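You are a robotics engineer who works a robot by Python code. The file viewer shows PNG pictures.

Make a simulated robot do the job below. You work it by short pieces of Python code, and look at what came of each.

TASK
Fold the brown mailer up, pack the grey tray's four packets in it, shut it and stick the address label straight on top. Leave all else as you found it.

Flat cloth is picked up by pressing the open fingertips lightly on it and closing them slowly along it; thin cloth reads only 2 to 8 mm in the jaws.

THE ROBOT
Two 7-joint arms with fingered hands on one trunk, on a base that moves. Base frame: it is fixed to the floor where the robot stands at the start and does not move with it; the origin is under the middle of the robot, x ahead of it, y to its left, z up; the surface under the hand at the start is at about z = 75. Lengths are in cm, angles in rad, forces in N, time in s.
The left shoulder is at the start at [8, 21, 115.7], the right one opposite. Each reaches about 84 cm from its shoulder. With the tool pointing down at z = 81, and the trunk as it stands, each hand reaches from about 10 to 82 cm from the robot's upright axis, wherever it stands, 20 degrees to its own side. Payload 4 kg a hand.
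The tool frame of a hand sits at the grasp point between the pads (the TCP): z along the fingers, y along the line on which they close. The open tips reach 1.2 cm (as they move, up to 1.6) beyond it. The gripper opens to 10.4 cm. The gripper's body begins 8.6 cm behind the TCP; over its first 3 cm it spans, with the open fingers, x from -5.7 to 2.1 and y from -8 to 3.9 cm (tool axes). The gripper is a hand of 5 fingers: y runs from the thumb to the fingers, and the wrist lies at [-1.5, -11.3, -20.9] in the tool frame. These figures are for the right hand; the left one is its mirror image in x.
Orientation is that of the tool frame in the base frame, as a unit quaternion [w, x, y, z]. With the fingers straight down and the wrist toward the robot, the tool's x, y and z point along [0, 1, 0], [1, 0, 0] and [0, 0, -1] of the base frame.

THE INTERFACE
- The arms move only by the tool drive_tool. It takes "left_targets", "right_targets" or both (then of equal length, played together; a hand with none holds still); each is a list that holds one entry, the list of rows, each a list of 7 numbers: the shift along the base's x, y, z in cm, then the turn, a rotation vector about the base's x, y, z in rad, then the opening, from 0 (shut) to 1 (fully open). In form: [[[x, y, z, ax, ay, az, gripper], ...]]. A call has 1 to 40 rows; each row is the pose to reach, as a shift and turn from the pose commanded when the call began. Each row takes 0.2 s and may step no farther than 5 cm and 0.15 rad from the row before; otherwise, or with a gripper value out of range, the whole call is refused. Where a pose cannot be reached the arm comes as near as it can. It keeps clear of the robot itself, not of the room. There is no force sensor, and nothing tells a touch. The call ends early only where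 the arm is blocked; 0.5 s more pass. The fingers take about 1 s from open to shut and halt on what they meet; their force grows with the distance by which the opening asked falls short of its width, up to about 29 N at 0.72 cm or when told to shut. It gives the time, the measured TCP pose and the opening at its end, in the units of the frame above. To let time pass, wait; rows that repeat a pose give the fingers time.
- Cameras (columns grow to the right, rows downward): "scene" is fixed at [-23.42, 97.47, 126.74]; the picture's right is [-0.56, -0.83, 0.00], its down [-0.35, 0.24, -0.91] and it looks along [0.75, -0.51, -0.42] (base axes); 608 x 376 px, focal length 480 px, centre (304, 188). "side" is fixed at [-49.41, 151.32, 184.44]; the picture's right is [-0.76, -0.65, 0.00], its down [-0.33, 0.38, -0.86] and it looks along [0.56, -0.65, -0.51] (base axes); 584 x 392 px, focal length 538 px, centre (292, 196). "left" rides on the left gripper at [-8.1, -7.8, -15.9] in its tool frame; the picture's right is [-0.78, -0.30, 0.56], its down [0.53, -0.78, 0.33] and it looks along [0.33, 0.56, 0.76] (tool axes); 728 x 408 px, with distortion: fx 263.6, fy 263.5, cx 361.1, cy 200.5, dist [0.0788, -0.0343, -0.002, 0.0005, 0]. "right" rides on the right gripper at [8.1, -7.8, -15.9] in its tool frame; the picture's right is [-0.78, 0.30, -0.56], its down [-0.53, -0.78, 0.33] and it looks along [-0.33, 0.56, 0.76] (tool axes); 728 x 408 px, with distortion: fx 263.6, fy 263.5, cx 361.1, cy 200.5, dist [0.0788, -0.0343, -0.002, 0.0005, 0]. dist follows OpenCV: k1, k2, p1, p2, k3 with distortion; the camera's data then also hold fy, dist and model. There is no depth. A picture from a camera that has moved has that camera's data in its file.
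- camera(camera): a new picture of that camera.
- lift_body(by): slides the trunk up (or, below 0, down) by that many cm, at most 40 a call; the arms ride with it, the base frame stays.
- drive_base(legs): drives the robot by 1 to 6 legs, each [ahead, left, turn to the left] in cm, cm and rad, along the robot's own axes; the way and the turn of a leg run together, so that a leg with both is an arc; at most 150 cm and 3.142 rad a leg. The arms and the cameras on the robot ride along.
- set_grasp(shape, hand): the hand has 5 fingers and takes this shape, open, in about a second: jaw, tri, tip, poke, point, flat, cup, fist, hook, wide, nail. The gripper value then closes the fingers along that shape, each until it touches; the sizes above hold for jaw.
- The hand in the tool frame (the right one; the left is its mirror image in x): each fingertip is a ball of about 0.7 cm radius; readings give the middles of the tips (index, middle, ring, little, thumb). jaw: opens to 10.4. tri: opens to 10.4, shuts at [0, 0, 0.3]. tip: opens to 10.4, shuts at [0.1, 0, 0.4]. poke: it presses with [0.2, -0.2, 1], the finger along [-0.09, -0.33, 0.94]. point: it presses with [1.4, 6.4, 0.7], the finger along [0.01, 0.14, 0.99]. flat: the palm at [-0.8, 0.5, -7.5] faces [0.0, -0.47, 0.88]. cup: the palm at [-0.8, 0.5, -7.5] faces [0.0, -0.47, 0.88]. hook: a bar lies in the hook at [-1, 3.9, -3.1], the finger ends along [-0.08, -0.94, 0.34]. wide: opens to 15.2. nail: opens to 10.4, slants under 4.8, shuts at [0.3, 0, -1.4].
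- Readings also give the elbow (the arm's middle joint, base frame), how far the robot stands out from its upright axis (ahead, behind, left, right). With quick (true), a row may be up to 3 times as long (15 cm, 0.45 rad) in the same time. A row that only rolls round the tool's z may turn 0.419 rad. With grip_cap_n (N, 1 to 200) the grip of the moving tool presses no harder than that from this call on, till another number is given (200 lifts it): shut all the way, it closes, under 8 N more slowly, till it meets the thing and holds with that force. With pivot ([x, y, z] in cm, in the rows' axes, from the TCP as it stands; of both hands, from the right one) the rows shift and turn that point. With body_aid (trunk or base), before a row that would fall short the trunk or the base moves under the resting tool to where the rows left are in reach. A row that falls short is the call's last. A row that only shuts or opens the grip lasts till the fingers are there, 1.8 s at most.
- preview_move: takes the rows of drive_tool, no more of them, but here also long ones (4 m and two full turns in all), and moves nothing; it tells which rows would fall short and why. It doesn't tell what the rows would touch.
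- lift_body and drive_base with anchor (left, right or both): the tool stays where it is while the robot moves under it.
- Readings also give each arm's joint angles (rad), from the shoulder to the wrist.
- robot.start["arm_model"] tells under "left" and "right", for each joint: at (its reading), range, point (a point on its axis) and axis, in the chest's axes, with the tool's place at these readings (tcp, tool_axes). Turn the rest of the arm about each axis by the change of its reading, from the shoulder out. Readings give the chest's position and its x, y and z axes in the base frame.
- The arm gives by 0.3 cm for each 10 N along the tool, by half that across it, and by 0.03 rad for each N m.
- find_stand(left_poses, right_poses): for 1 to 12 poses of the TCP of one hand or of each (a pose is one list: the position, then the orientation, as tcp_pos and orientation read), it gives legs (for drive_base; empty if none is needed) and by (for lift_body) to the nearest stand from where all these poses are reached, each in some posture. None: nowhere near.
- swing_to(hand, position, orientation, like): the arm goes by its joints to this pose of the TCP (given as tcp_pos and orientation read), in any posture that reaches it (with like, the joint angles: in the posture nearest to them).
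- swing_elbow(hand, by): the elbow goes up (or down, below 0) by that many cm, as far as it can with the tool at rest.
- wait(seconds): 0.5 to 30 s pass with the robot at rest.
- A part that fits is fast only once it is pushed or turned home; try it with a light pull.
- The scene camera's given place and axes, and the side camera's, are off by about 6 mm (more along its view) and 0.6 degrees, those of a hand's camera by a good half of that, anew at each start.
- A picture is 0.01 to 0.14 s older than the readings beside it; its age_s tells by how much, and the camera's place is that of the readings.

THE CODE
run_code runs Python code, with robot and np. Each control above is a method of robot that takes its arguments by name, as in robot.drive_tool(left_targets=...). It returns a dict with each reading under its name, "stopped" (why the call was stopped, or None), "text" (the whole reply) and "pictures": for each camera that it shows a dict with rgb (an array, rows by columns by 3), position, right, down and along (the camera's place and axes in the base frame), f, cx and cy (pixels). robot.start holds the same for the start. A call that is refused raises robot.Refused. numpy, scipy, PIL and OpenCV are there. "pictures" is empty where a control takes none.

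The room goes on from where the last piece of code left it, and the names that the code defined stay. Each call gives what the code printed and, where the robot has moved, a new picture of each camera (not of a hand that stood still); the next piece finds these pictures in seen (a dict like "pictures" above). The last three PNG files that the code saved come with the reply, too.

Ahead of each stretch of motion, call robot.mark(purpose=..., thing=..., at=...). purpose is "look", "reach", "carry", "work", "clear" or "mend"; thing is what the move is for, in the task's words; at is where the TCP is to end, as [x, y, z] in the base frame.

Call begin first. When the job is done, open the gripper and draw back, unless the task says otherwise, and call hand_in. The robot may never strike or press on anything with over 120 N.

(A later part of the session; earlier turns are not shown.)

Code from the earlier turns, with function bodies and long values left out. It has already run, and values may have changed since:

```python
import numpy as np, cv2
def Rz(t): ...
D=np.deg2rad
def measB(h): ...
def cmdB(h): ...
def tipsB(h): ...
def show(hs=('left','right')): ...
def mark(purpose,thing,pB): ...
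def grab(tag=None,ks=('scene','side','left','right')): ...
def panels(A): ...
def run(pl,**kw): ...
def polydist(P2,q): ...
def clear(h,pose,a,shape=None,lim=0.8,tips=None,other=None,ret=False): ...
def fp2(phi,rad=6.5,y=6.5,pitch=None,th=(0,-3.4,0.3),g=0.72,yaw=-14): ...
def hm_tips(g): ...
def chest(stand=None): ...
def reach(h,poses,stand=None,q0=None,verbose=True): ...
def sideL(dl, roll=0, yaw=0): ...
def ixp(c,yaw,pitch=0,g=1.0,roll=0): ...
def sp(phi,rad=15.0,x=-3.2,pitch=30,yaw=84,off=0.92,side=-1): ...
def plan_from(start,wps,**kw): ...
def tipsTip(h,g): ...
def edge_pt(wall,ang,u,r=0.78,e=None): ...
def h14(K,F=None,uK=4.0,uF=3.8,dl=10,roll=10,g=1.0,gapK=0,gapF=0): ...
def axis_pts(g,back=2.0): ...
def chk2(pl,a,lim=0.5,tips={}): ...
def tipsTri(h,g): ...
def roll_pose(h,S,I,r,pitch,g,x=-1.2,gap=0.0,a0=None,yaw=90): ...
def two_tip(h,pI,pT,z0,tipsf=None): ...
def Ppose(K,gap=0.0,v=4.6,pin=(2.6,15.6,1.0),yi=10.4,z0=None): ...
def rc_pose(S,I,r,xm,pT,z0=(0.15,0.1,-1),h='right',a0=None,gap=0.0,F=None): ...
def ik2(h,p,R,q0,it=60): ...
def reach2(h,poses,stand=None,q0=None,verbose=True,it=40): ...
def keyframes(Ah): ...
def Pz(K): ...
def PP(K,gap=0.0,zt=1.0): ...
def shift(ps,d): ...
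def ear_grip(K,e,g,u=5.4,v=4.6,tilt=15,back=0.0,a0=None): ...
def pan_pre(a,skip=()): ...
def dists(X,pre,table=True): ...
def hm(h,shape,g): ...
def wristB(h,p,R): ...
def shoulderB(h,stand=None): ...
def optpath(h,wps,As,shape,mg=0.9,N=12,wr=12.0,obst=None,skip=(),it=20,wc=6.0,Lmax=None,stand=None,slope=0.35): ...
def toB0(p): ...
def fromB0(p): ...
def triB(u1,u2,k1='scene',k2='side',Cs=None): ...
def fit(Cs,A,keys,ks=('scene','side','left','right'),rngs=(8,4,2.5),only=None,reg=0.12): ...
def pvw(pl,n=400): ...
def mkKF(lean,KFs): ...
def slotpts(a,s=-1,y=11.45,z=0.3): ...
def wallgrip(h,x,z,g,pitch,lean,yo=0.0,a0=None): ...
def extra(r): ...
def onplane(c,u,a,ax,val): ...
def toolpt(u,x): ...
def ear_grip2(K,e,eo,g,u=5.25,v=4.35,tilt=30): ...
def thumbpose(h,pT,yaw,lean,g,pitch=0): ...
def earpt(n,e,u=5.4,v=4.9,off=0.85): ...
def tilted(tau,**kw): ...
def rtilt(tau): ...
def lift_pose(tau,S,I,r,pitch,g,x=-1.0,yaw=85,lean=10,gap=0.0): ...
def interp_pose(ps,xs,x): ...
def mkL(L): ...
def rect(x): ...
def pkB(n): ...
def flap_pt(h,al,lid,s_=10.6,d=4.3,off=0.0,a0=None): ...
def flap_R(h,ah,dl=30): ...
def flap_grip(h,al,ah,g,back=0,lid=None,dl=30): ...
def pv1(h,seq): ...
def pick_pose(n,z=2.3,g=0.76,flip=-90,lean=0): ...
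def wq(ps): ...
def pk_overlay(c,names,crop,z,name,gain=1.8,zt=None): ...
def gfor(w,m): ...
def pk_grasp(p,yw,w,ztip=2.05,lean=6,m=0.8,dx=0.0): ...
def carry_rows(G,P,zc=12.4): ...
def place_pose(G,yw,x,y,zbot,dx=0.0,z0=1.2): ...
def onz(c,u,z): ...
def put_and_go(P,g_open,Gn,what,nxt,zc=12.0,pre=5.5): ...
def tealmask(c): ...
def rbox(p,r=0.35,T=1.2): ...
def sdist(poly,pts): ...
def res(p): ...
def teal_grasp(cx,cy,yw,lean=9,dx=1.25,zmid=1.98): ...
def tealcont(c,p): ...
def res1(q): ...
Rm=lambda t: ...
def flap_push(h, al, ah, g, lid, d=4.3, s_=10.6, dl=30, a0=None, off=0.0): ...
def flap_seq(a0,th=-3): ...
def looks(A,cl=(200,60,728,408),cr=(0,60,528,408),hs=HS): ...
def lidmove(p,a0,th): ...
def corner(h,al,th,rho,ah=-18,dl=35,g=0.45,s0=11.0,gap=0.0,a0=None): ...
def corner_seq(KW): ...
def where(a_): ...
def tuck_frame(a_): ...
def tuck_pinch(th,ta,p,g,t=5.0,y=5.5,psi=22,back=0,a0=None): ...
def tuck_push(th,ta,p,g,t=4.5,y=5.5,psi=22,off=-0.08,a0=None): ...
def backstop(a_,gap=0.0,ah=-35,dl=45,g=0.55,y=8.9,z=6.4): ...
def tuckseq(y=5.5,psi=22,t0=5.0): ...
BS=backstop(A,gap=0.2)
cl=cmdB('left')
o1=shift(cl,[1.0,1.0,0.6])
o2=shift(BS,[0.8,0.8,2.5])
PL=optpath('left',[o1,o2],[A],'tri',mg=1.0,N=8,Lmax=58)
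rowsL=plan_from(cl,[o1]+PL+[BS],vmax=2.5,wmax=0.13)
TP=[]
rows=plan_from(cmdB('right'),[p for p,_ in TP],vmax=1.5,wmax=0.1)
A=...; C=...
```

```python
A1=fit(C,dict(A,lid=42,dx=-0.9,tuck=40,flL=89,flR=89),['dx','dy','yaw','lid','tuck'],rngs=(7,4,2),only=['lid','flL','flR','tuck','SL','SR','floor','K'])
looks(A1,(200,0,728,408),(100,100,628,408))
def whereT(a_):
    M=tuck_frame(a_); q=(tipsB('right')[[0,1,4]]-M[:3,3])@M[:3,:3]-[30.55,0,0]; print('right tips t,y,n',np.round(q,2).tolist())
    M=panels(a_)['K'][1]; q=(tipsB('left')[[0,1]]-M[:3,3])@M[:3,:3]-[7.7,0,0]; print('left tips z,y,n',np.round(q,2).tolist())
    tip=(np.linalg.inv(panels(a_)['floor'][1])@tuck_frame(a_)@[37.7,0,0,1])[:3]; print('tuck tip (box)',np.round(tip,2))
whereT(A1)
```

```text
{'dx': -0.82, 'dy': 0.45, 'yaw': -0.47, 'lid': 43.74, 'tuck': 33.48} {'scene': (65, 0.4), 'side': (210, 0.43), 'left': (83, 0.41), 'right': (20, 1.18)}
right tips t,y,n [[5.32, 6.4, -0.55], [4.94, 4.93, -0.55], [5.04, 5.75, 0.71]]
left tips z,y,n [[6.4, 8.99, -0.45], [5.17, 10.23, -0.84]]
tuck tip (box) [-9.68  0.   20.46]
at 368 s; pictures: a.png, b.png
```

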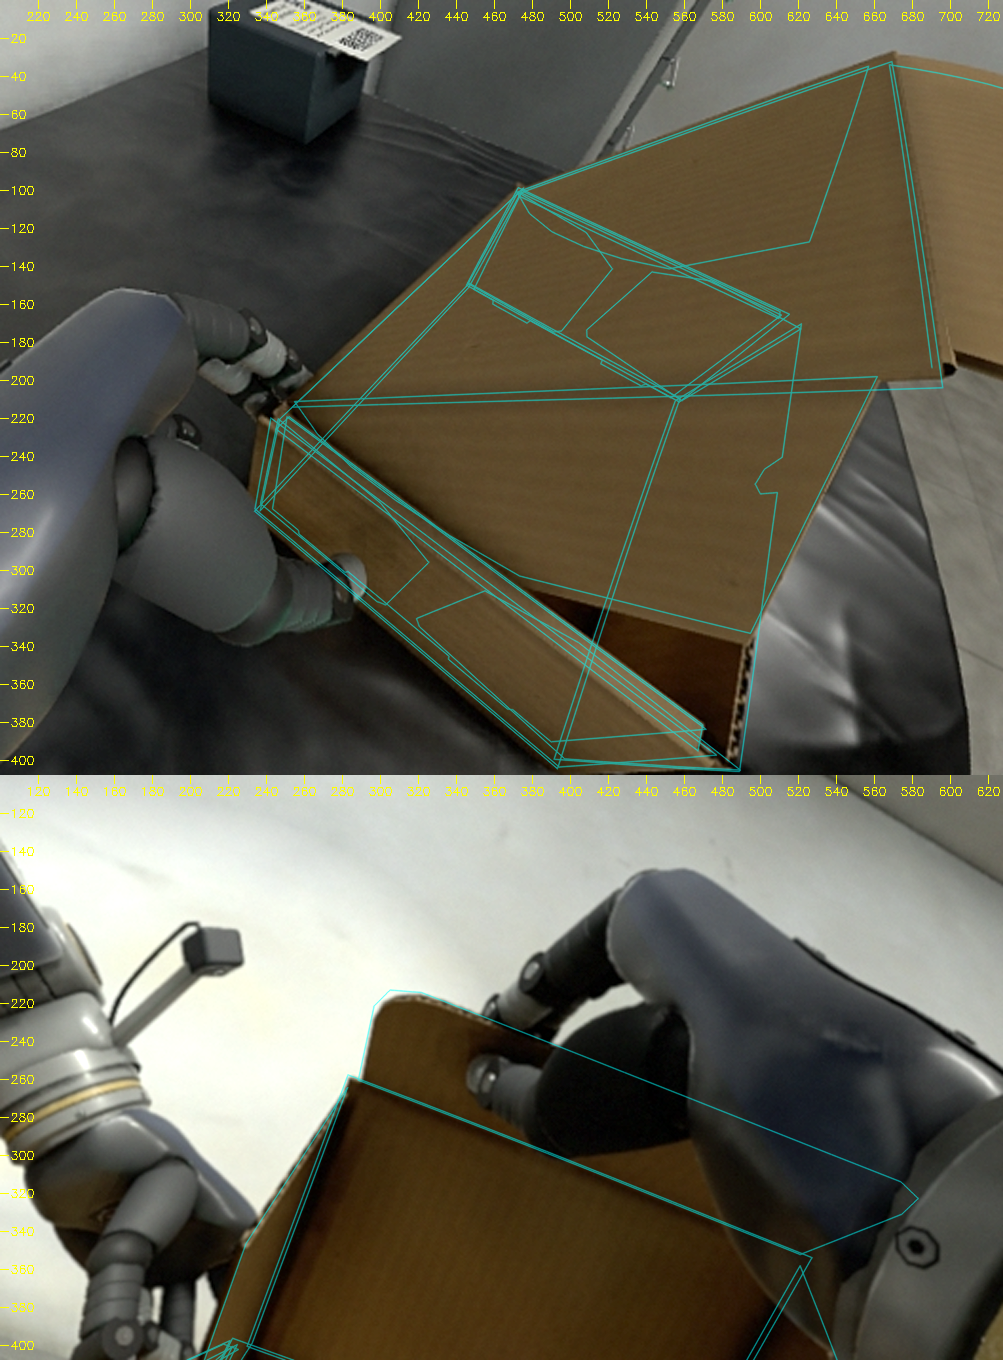

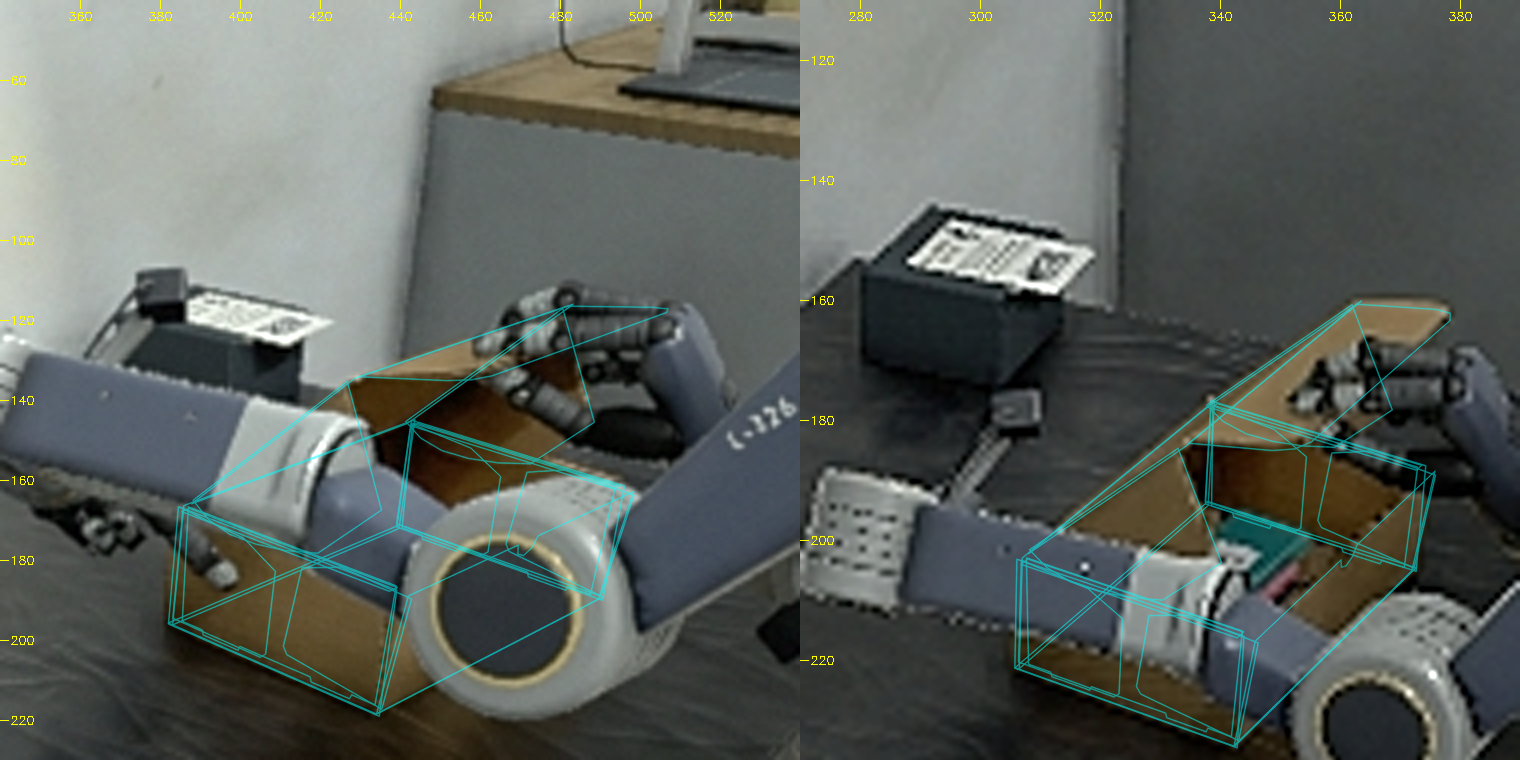

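```python
A=dict(A1,dx=-0.95,yaw=-0.6)
cur=cmdB('right')
tg,a_=tuck_pinch(33,67,90,0.0,t=5.15,y=5.72)
d=tg[0]-measB('right')[0]; print(np.round(d,2), np.round(tg[0]-cur[0],2))
end=(tg[0]+[0.25,0,-0.15],cur[1],0.0)
rows=plan_from(cur,[end],vmax=0.5)
if pvw({'right':rows},30):
    r=run({'right':rows}); show()
    C=grab('tuck65')
    A1=fit(C,a_,['dx','dy','yaw','lid','tuck'],rngs=(8,4,2),only=['lid','flL','flR','tuck','SL','SR','floor','K'])
    looks(A1,(200,0,728,408),(100,100,628,408)); whereT(A1)
```

```text
[ 1.97 -0.08 -0.22] [ 1.44 -0.12  0.16]
every row is in reach
right fi
left tri tcpB [ 4.61 12.37  6.11] err [0.01 0.1  0.02] rot err [ 0.    -0.001  0.007] w 5.41
   tips tool [[-0.85, 3.12, 0.44], [0.85, 3.65, 0.36], [2.51, -0.67, -5.43], [3.57, -0.93, -6.18], [0.01, -3.62, 0.33]]
   tips B [[6.62, 9.82, 6.4], [7.79, 10.54, 5.26], [7.33, 17.33, 8.18], [7.86, 18.52, 7.96], [1.53, 14.29, 5.87]]
   q [0.145, 0.848, -0.234, 0.716, 1.147, -1.501, -0.522] elbowB [-25.3  28.5  18.3]
right tri tcpB [-6.7   6.15 19.81] err [-0.18  0.06  0.25] rot err [ 0.004 -0.005 -0.001] w 0.0
   tips tool [[0.66, 0.4, 0.49], [-0.96, 0.6, 0.27], [-2.48, -0.41, -6.54], [-3.71, -0.55, -7.1], [-0.2, -0.84, 0.2]]
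   tips B [[-6.48, 6.94, 20.21], [-6.11, 5.34, 20.41], [-11.91, 1.48, 19.36], [-11.99, 0.13, 19.21], [-6.44, 6.03, 18.97]]
   q [-0.93, -0.204, 0.159, 1.625, -2.587, -0.942, 2.471] elbowB [-44.3 -26.5  10.9]
base [-50.6   0.3] 0.131 chest z 114.69 t 370.1
{'dx': -1.11, 'dy': 0.67, 'yaw': 2.25, 'lid': 30.84, 'tuck': 72.29} {'scene': (123, 0.51), 'side': (166, 0.32), 'left': (89, 0.5), 'right': (19, 0.83)}
right tips t,y,n [[5.03, 6.47, -0.43], [4.68, 4.87, -0.55], [5.32, 5.57, 0.78]]
left tips z,y,n [[6.25, 8.84, -0.29], [5.09, 9.51, -1.47]]
tuck tip (box) [-7.08  0.   19.29]
at 370 s; pictures: scene, right, left, side, a.png, b.png
```

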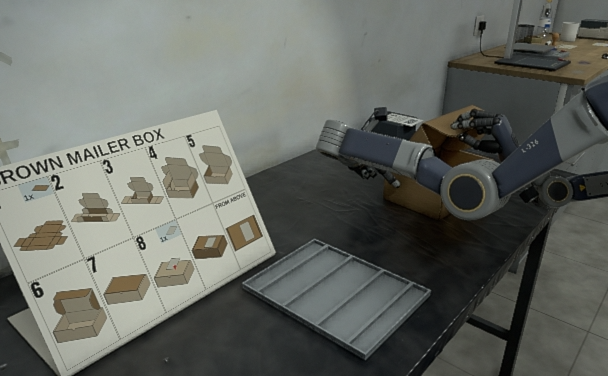

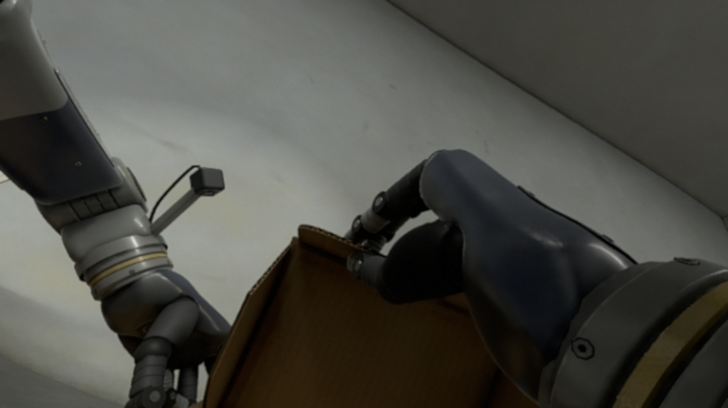

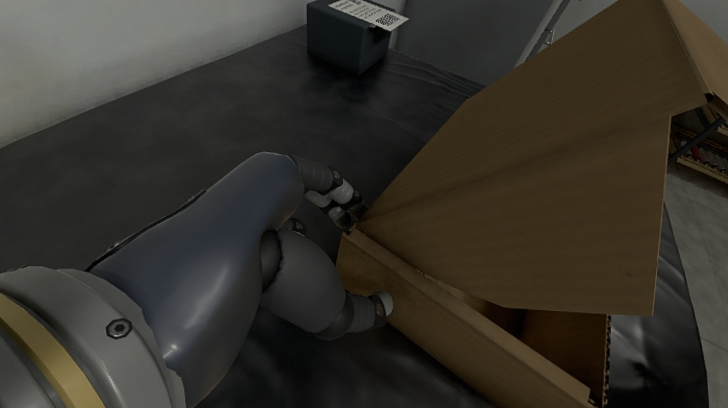

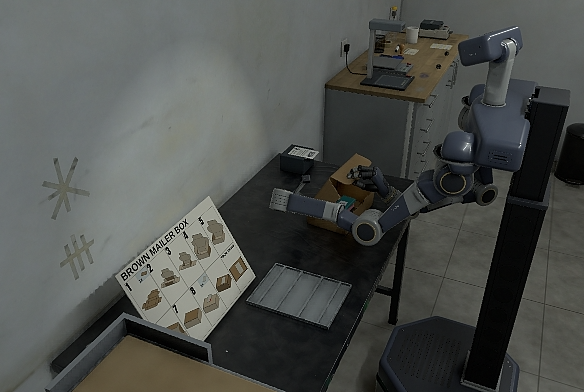

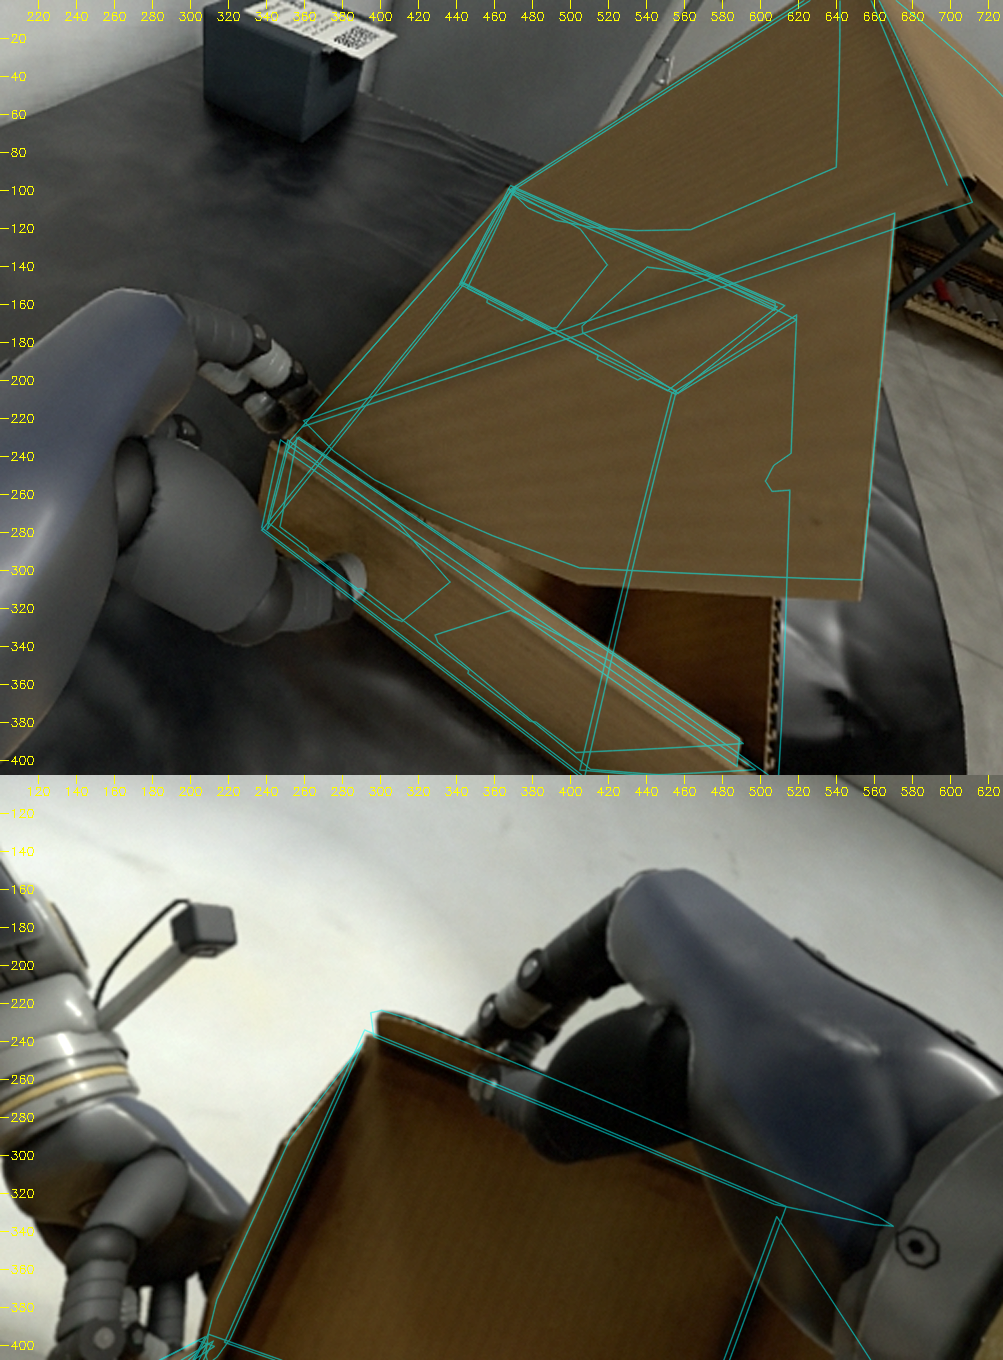

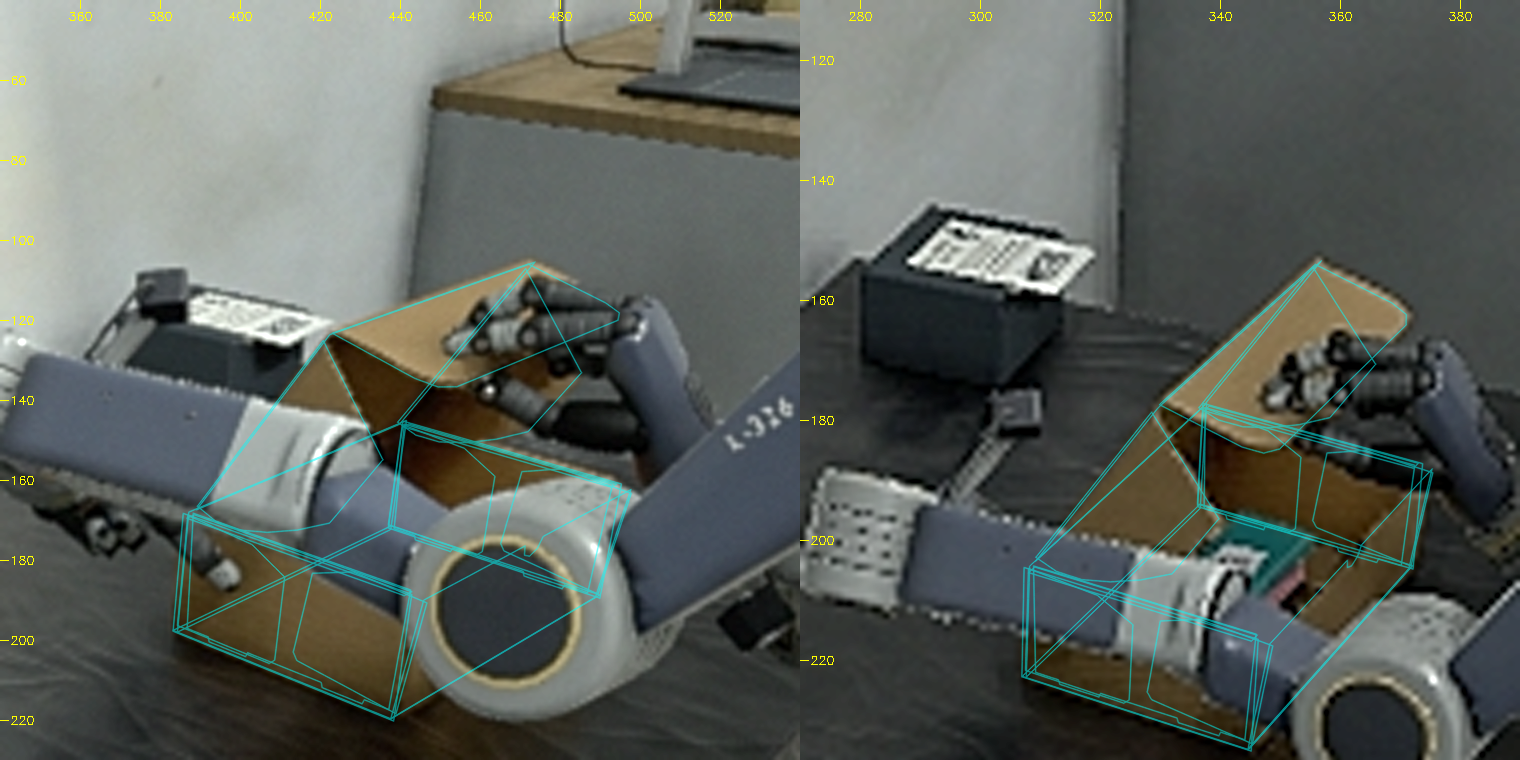

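```python
A=dict(A1)
A0=dict(A)
keys=[(32.5,77,88,0.12,4.8),(35,82,84,0.25,4.65),(38,87,79,0.37,4.5),(41,93,73,0.45,4.3),(44,99,66,0.45,4.1),(47,105,59,0.45,3.9),(50,109,54,0.45,3.75)]
TQ=[tuck_push(th,ta,p,g,t=t,y=5.7,off=-0.3,a0=A0) for th,ta,p,g,t in keys]
for ps,a_ in TQ: print(np.round(ps[0],1),'wrist',np.round(wristB('right',*ps[:2]),1),clear('right',ps,a_,lim=1.0,tips=tipsTri('right',ps[2])))
print(np.round(TQ[0][0][0]-cmdB('right')[0],2))
rows=plan_from(cmdB('right'),[p for p,_ in TQ[:4]],vmax=1.0,wmax=0.08,gmax=0.08); print(len(rows))
if pvw({'right':rows+[p for p,_ in TQ[4:]]},30):
    mark('work','tuck flap of the mailer lid',TQ[-1][0][0])
    r=run({'right':rows}); show()
    C=grab('tuck90')
    A1=fit(C,TQ[3][1],['dx','dy','yaw','lid','tuck'],rngs=(8,4,2),only=['lid','flL','flR','tuck','SL','SR','floor','K'])
    looks(A1,(200,0,728,408),(100,100,628,408)); whereT(A1)
```

```text
[-6.9  6.  18.4] wrist [-25.7  -4.    7.8] mdT-tuck:-0.3 ixT-tuck:-0.1 mdM-tuck:0.6 rgM-tuck:0.6 thP-tuck:0.6 thM-tuck:0.7 ltM-tuck:0.8
[-7.3  6.  16.9] wrist [-26.8  -4.    7.6] mdT-tuck:-0.3 ixT-tuck:0.0 rgM-tuck:0.7 mdM-tuck:0.7 ltM-tuck:0.9
[-7.8  6.  15.4] wrist [-28.1  -4.    7.9] mdT-tuck:-0.3 ixT-tuck:0.2 mdM-tuck:0.7 rgM-tuck:0.9
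[-8.3  6.  14.2] wrist [-29.3  -4.1   8.9] mdT-tuck:-0.3 ixT-tuck:0.3 mdM-tuck:0.7
[-8.7  6.  13.5] wrist [-30.1  -4.1  10.8] mdT-tuck:-0.3 ixT-tuck:0.3 mdM-tuck:0.7
[-9.   5.9 12.8] wrist [-30.6  -4.1  12.9] mdT-tuck:-0.3 ixT-tuck:0.3 mdM-tuck:0.5
[-9.3  5.9 12.3] wrist [-30.8  -4.1  14.2] mdT-tuck:-0.3 ixT-tuck:0.3 mdM-tuck:0.4 ixM-tuck:1.0
[-0.34 -0.07 -1.16]
8
every row is in reach
right fi
left tri tcpB [ 4.41 12.31  6.02] err [-0.19  0.04 -0.07] rot err [-0.001  0.001 -0.001] w 5.63
   tips tool [[-0.89, 3.55, 0.29], [0.85, 3.65, 0.36], [2.51, -0.67, -5.43], [3.57, -0.93, -6.18], [0.01, -3.62, 0.33]]
   tips B [[6.8, 9.55, 6.44], [7.57, 10.45, 5.16], [7.17, 17.25, 8.08], [7.71, 18.44, 7.85], [1.35, 14.25, 5.78]]
   q [0.145, 0.848, -0.234, 0.712, 1.147, -1.504, -0.525] elbowB [-25.2  28.3  18.4]
right tri tcpB [-8.52  5.93 14.32] err [-0.17 -0.04  0.13] rot err [ 0.002 -0.009 -0.   ] w 5.21
   tips tool [[0.95, 3.29, 0.39], [-0.75, 3.75, 0.29], [-2.48, -0.68, -5.51], [-3.69, -0.83, -6.17], [-0.01, -3.14, 0.33]]
   tips B [[-7.62, 6.99, 17.47], [-6.9, 5.4, 17.76], [-12.54, 1.41, 14.85], [-12.69, 0.03, 14.75], [-9.11, 6.03, 11.22]]
   q [-0.885, -0.314, 0.031, 1.719, -2.295, -0.817, 2.349] elbowB [-46.1 -29.1  11.9]
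base [-50.6   0.3] 0.131 chest z 114.69 t 372.2
{'dx': -1.05, 'dy': 0.62, 'yaw': 1.81, 'lid': 38.41, 'tuck': 88.4} {'scene': (119, 0.46), 'side': (228, 0.29), 'left': (109, 0.53), 'right': (40, 1.32)}
right tips t,y,n [[5.06, 6.57, -0.9], [4.36, 4.96, -0.73], [10.07, 5.66, 3.14]]
left tips z,y,n [[6.29, 8.68, -0.33], [5.0, 9.55, -1.12]]
tuck tip (box) [-7.47 -0.   15.49]
at 372 s; pictures: scene, right, side, a.png, b.png
```

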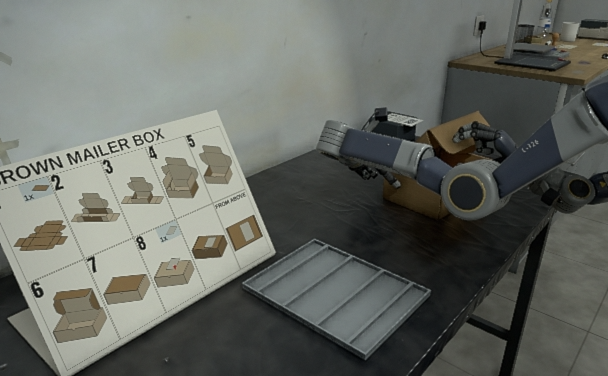

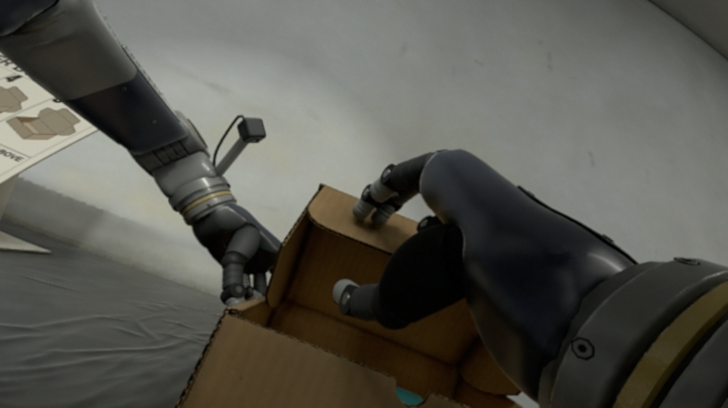

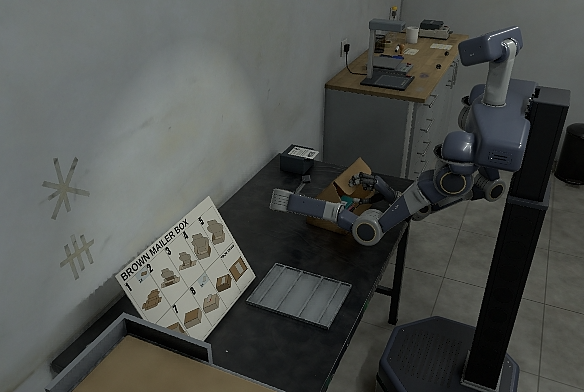

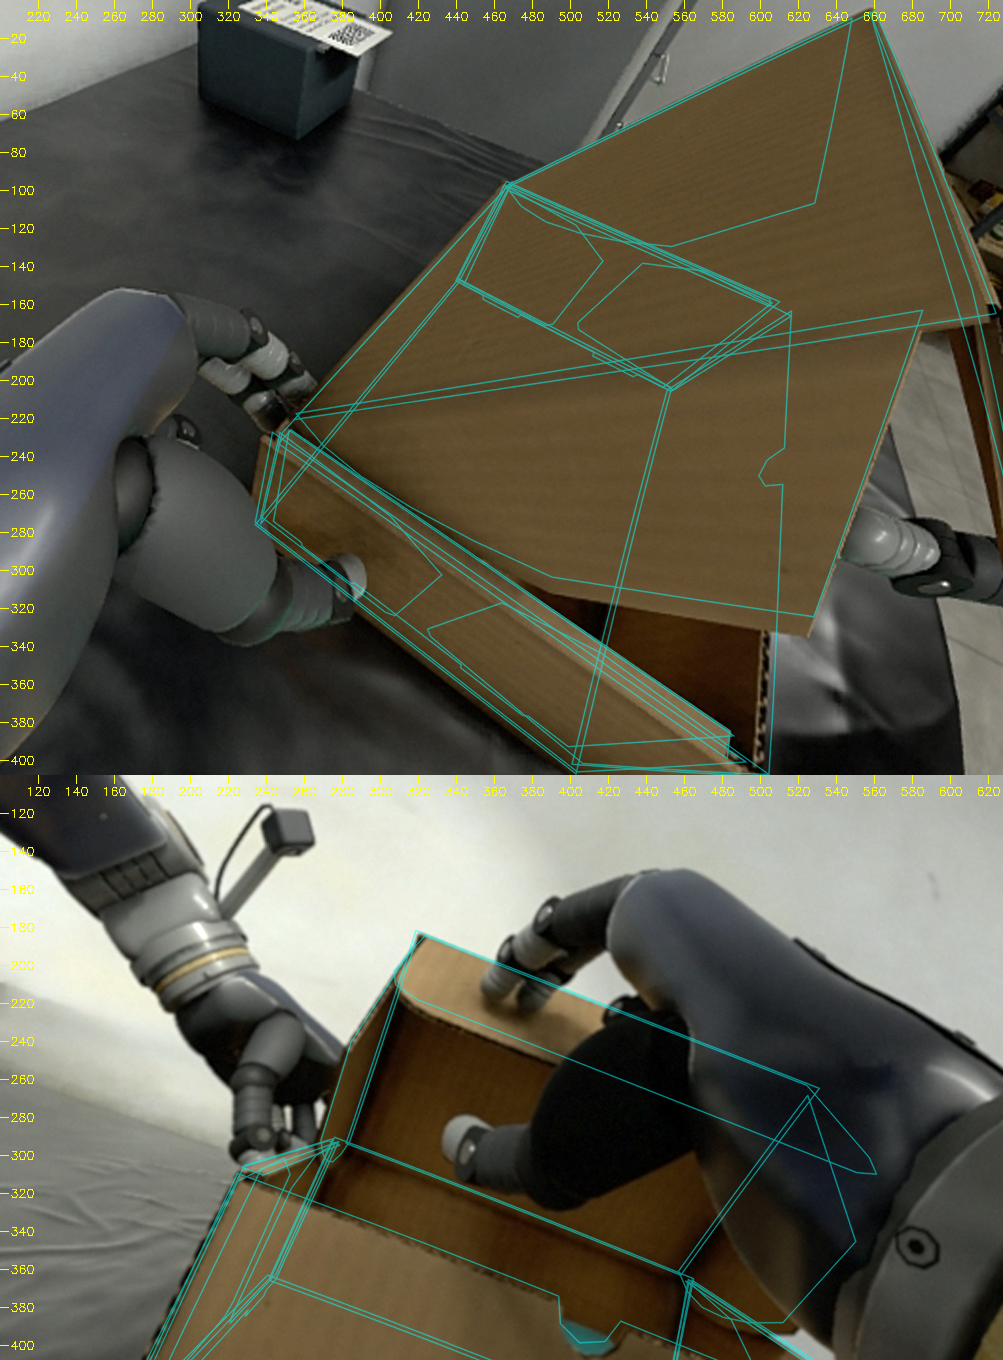

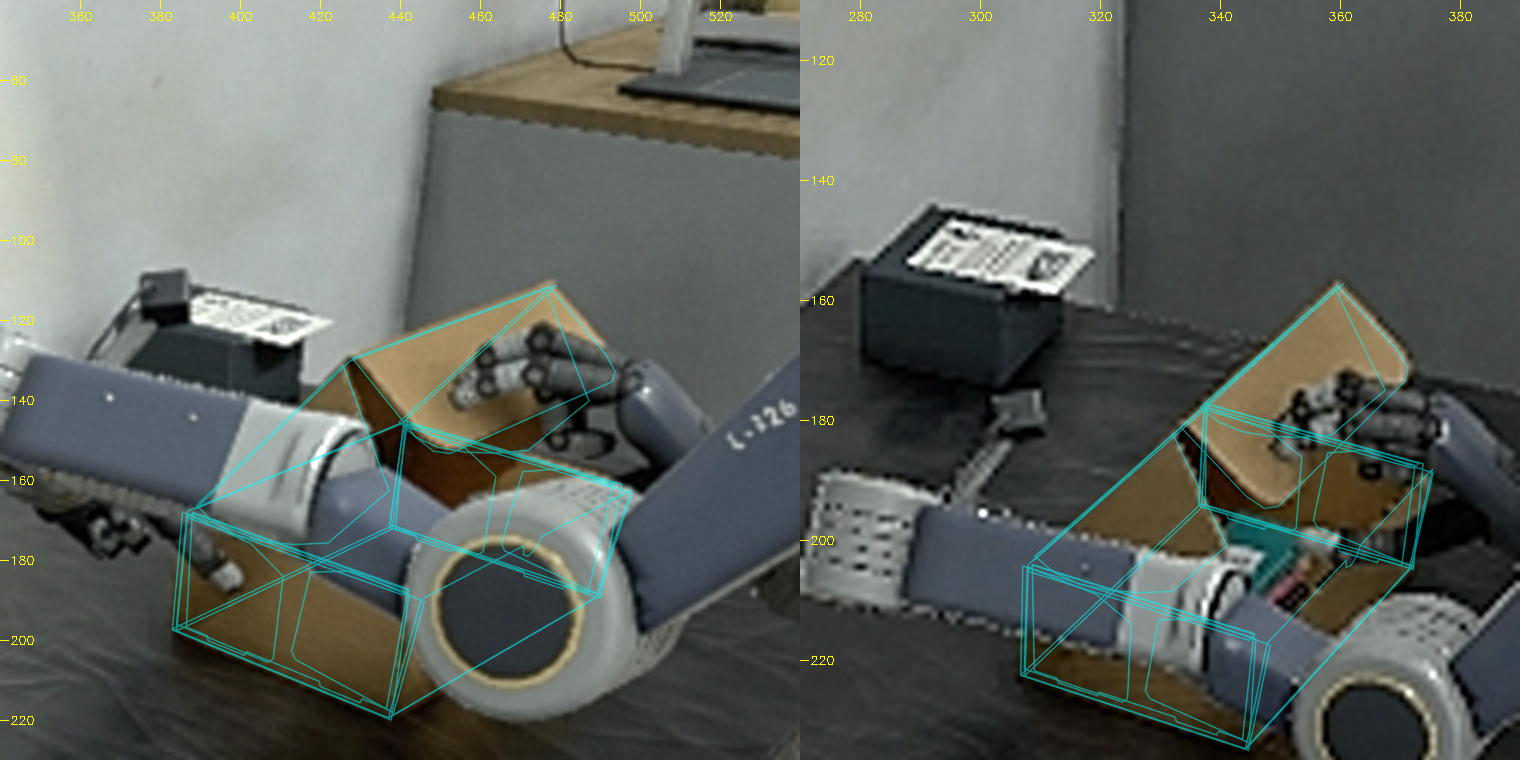

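```python
A0=dict(A1,F=82)
keys=[(42,97,67,0.45,4.4),(46,104,60,0.45,4.2),(51,109,54,0.45,4.05)]
TQ=[tuck_push(th,ta,p,g,t=t,y=5.75,off=-0.25,a0=A0) for th,ta,p,g,t in keys]
for ps,a_ in TQ: print(np.round(ps[0],1),clear('right',ps,a_,lim=1.5,tips=tipsTri('right',ps[2])))
rows=plan_from(cmdB('right'),[p for p,_ in TQ],vmax=0.9,wmax=0.07); print(len(rows))
if pvw({'right':rows},30):
    r=run({'right':rows}); show()
    C=grab('tuck108')
    A1=fit(C,TQ[-1][1],['dx','dy','yaw','lid','tuck'],rngs=(8,4,2),only=['lid','flL','flR','tuck','SL','SR','floor','K'])
    looks(A1,(200,0,728,408),(100,100,628,408)); whereT(A1)
```

```text
[-8.6  6.  13.8] mdT-tuck:-0.3 ixT-tuck:0.4 mdM-tuck:0.7 ixM-tuck:1.4
[-9.   6.  12.9] mdT-tuck:-0.2 ixT-tuck:0.4 mdM-tuck:0.6 ixM-tuck:1.2
[-9.4  6.  11.8] mdT-tuck:-0.2 ixT-tuck:0.4 mdM-tuck:0.4 thT-F:0.9 ixM-tuck:1.0
6
every row is in reach
right fi
left tri tcpB [ 4.43 12.31  6.02] err [-0.17  0.03 -0.07] rot err [-0.003  0.001  0.   ] w 5.63
   tips tool [[-0.89, 3.55, 0.29], [0.85, 3.65, 0.36], [2.51, -0.67, -5.43], [3.57, -0.93, -6.18], [0.01, -3.62, 0.33]]
   tips B [[6.82, 9.55, 6.45], [7.59, 10.45, 5.17], [7.18, 17.25, 8.07], [7.72, 18.44, 7.85], [1.37, 14.25, 5.78]]
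   q [0.145, 0.848, -0.234, 0.714, 1.147, -1.504, -0.524] elbowB [-25.2  28.3  18.4]
right tri tcpB [-9.63  5.97 11.78] err [-0.19 -0.01  0.  ] rot err [-0.003 -0.003 -0.002] w 4.61
   tips tool [[0.91, 3.07, 0.44], [-0.85, 2.95, 0.39], [-2.48, -0.68, -5.51], [-3.69, -0.83, -6.17], [-0.01, -3.14, 0.33]]
   tips B [[-7.81, 7.04, 14.23], [-7.34, 5.4, 13.78], [-13.29, 1.51, 13.69], [-13.46, 0.13, 13.66], [-11.22, 6.03, 9.05]]
   q [-0.724, -0.354, -0.141, 1.901, -1.742, -0.66, 1.899] elbowB [-47.7 -29.2  12.2]
base [-50.6   0.3] 0.131 chest z 114.75 t 374.6
{'dx': -1.06, 'dy': 0.69, 'yaw': 1.77, 'lid': 46.72, 'tuck': 111.48} {'scene': (118, 0.52), 'side': (165, 0.55), 'left': (104, 0.59), 'right': (27, 1.04)}
right tips t,y,n [[4.93, 6.56, -1.45], [5.19, 4.91, -0.89], [11.0, 5.65, -2.78]]
left tips z,y,n [[6.3, 8.61, -0.35], [5.01, 9.48, -1.14]]
tuck tip (box) [-6.01  0.   11.63]
at 375 s; pictures: scene, right, side, a.png, b.png
```

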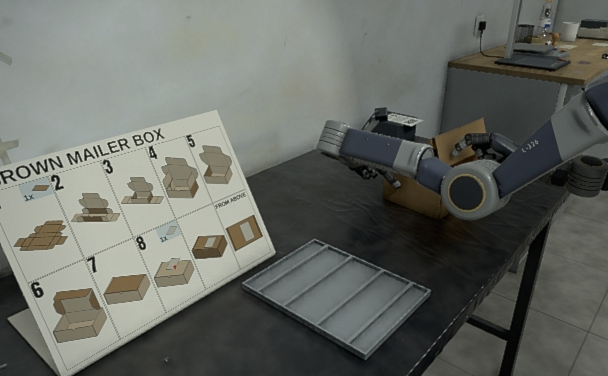

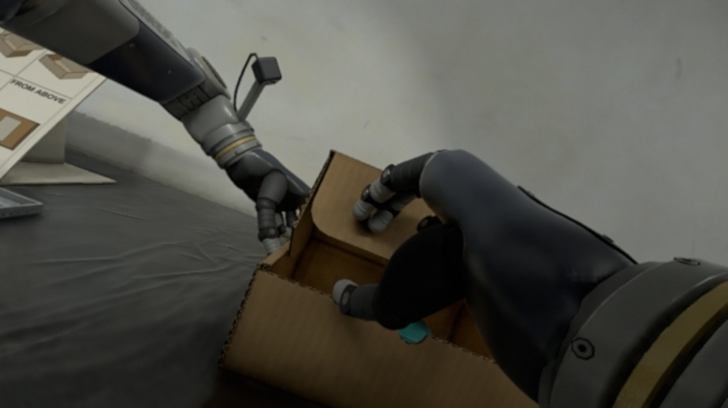

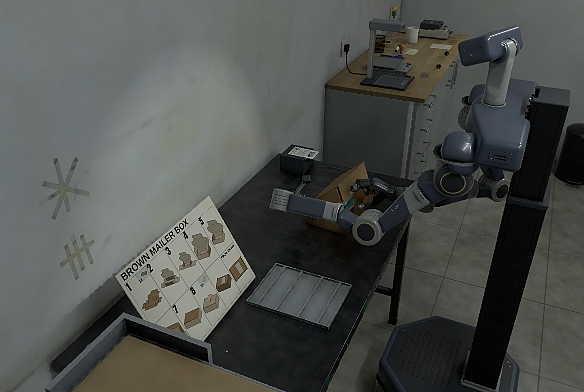

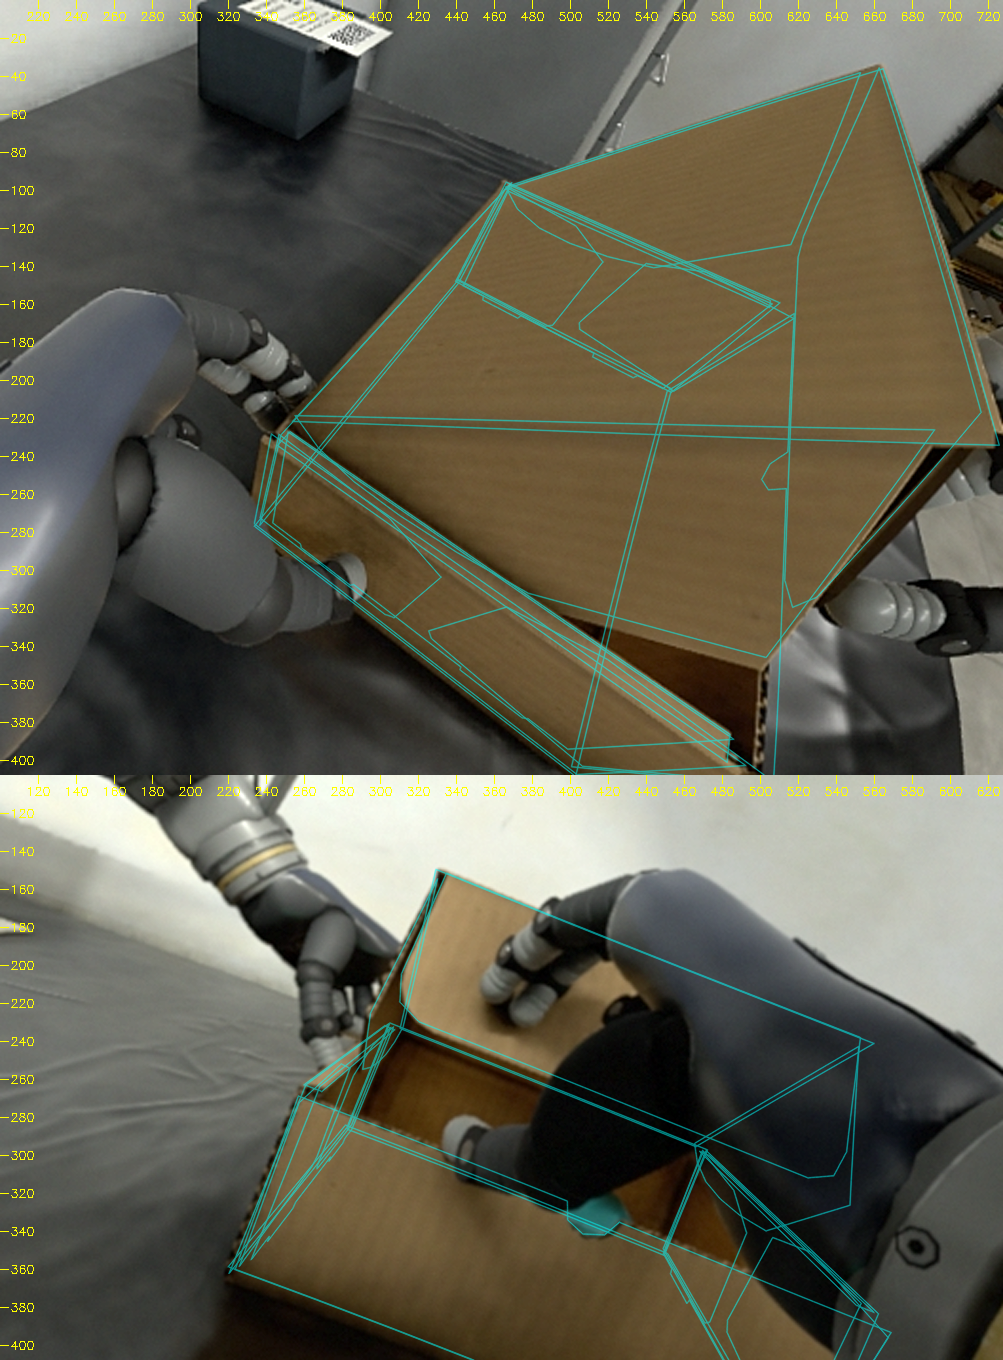

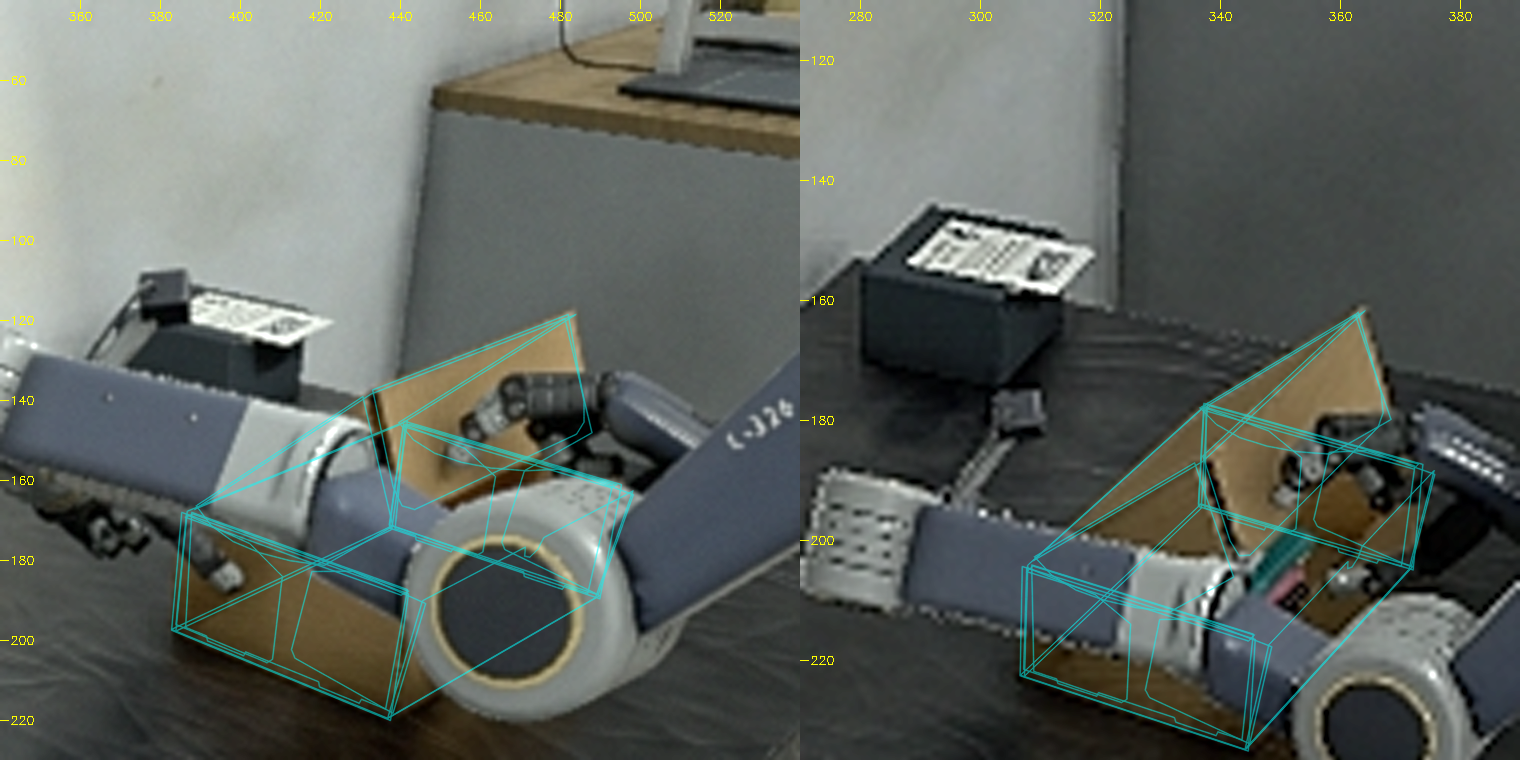

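```python
A1=fit(C,dict(A1,tuck=108,K=91.5,lid=45.8),['dx','dy','yaw','lid','K'],rngs=(4,2),only=['lid','flL','flR','tuck','SL','SR','floor','K'])
whereT(A1)
A=dict(A1); A['lid']+=A['K']-92.0; A['K']=92.0; whereT(A); th0=A['lid']+A['K']-90; print(th0)
looks(A,(200,0,728,408),(100,100,628,408))
def tipdist(P_,a_):
    out=[]
    for n in('K','lid'):
        pp,M=panels(a_)[n]; Mi=np.linalg.inv(M); q=P_@Mi[:3,:3].T+Mi[:3,3]; P2=(pp@Mi[:3,:3].T+Mi[:3,3])[:,:2]
        out.append(np.hypot(polydist(P2,q[:,:2]),np.maximum(np.abs(q[:,2]-0.15)-0.15,0)))
    return np.min(out)
cl=cmdB('left'); T0=tipsB('left')[:2]; print(tipdist(T0,A))
ex=Rz(D(A['yaw']))@[1,0,0]; WL=[]
for dz in(1.5,2.6,3.5,4.5,5.6,6.6,7.6):
    for dx in np.arange(1,-8,-0.03):
        if tipdist(T0+ex*dx+[0,0,dz],A)<0.64: break
    WL.append(shift(cl,ex*dx+[0,0,dz])); M=panels(A)['lid'][1]
    print(dz,round(dx,2),np.round((T0+ex*dx+[0,0,dz]-M[:3,3])@M[:3,:3]-[15.7,0,0],1).tolist(),clear('left',WL[-1],A,lim=0.8,tips=tipsTri('left',0.55)))
```

```text
{'dx': -0.87, 'dy': 0.7, 'yaw': 1.82, 'lid': 45.34, 'K': 91.86} {'scene': (113, 0.52), 'side': (164, 0.56), 'left': (110, 0.48), 'right': (28, 1.03)}
right tips t,y,n [[5.02, 6.56, -1.15], [5.25, 4.91, -0.57], [11.16, 5.66, -2.1]]
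left tips z,y,n [[6.29, 8.6, -0.32], [4.98, 9.47, -1.08]]
tuck tip (box) [-6.59 -0.   11.81]
right tips t,y,n [[5.01, 6.56, -1.13], [5.24, 4.91, -0.56], [11.15, 5.66, -2.08]]
left tips z,y,n [[6.29, 8.6, -0.34], [4.98, 9.47, -1.09]]
tuck tip (box) [-6.61 -0.   11.81]
47.19999999999999
0.335813242769035
1.5 0.25 [[-0.7, 8.6, -0.2], [-2.2, 9.5, 0.2]] ixT-K:0.1 ixT-lid:0.2 thT-SL:0.4 thT-rL:0.6 thT-eKL:0.6 mdT-K:0.8
2.6 -0.38 [[0.5, 8.6, -0.6], [-1.0, 9.5, -0.2]] ixT-lid:-0.0 ixT-K:0.2 mdT-K:0.2 mdT-lid:0.4 thT-SL:0.5 thT-rL:0.6
3.5 -0.77 [[1.4, 8.6, -1.0], [-0.1, 9.5, -0.6]] mdT-lid:0.0 mdT-K:0.0 ixT-lid:0.4
4.5 -1.85 [[2.9, 8.6, -1.0], [1.4, 9.5, -0.6]] mdT-lid:0.0 ixT-lid:0.4
5.6 -3.02 [[4.5, 8.6, -1.0], [3.0, 9.5, -0.6]] mdT-lid:0.0 ixT-lid:0.4
6.6 -4.1 [[5.9, 8.6, -1.0], [4.5, 9.5, -0.6]] mdT-lid:0.0 ixT-lid:0.4
7.6 -5.18 [[7.4, 8.6, -1.0], [6.0, 9.5, -0.6]] mdT-lid:0.0 ixT-lid:0.4
at 375 s; pictures: a.png, b.png
```

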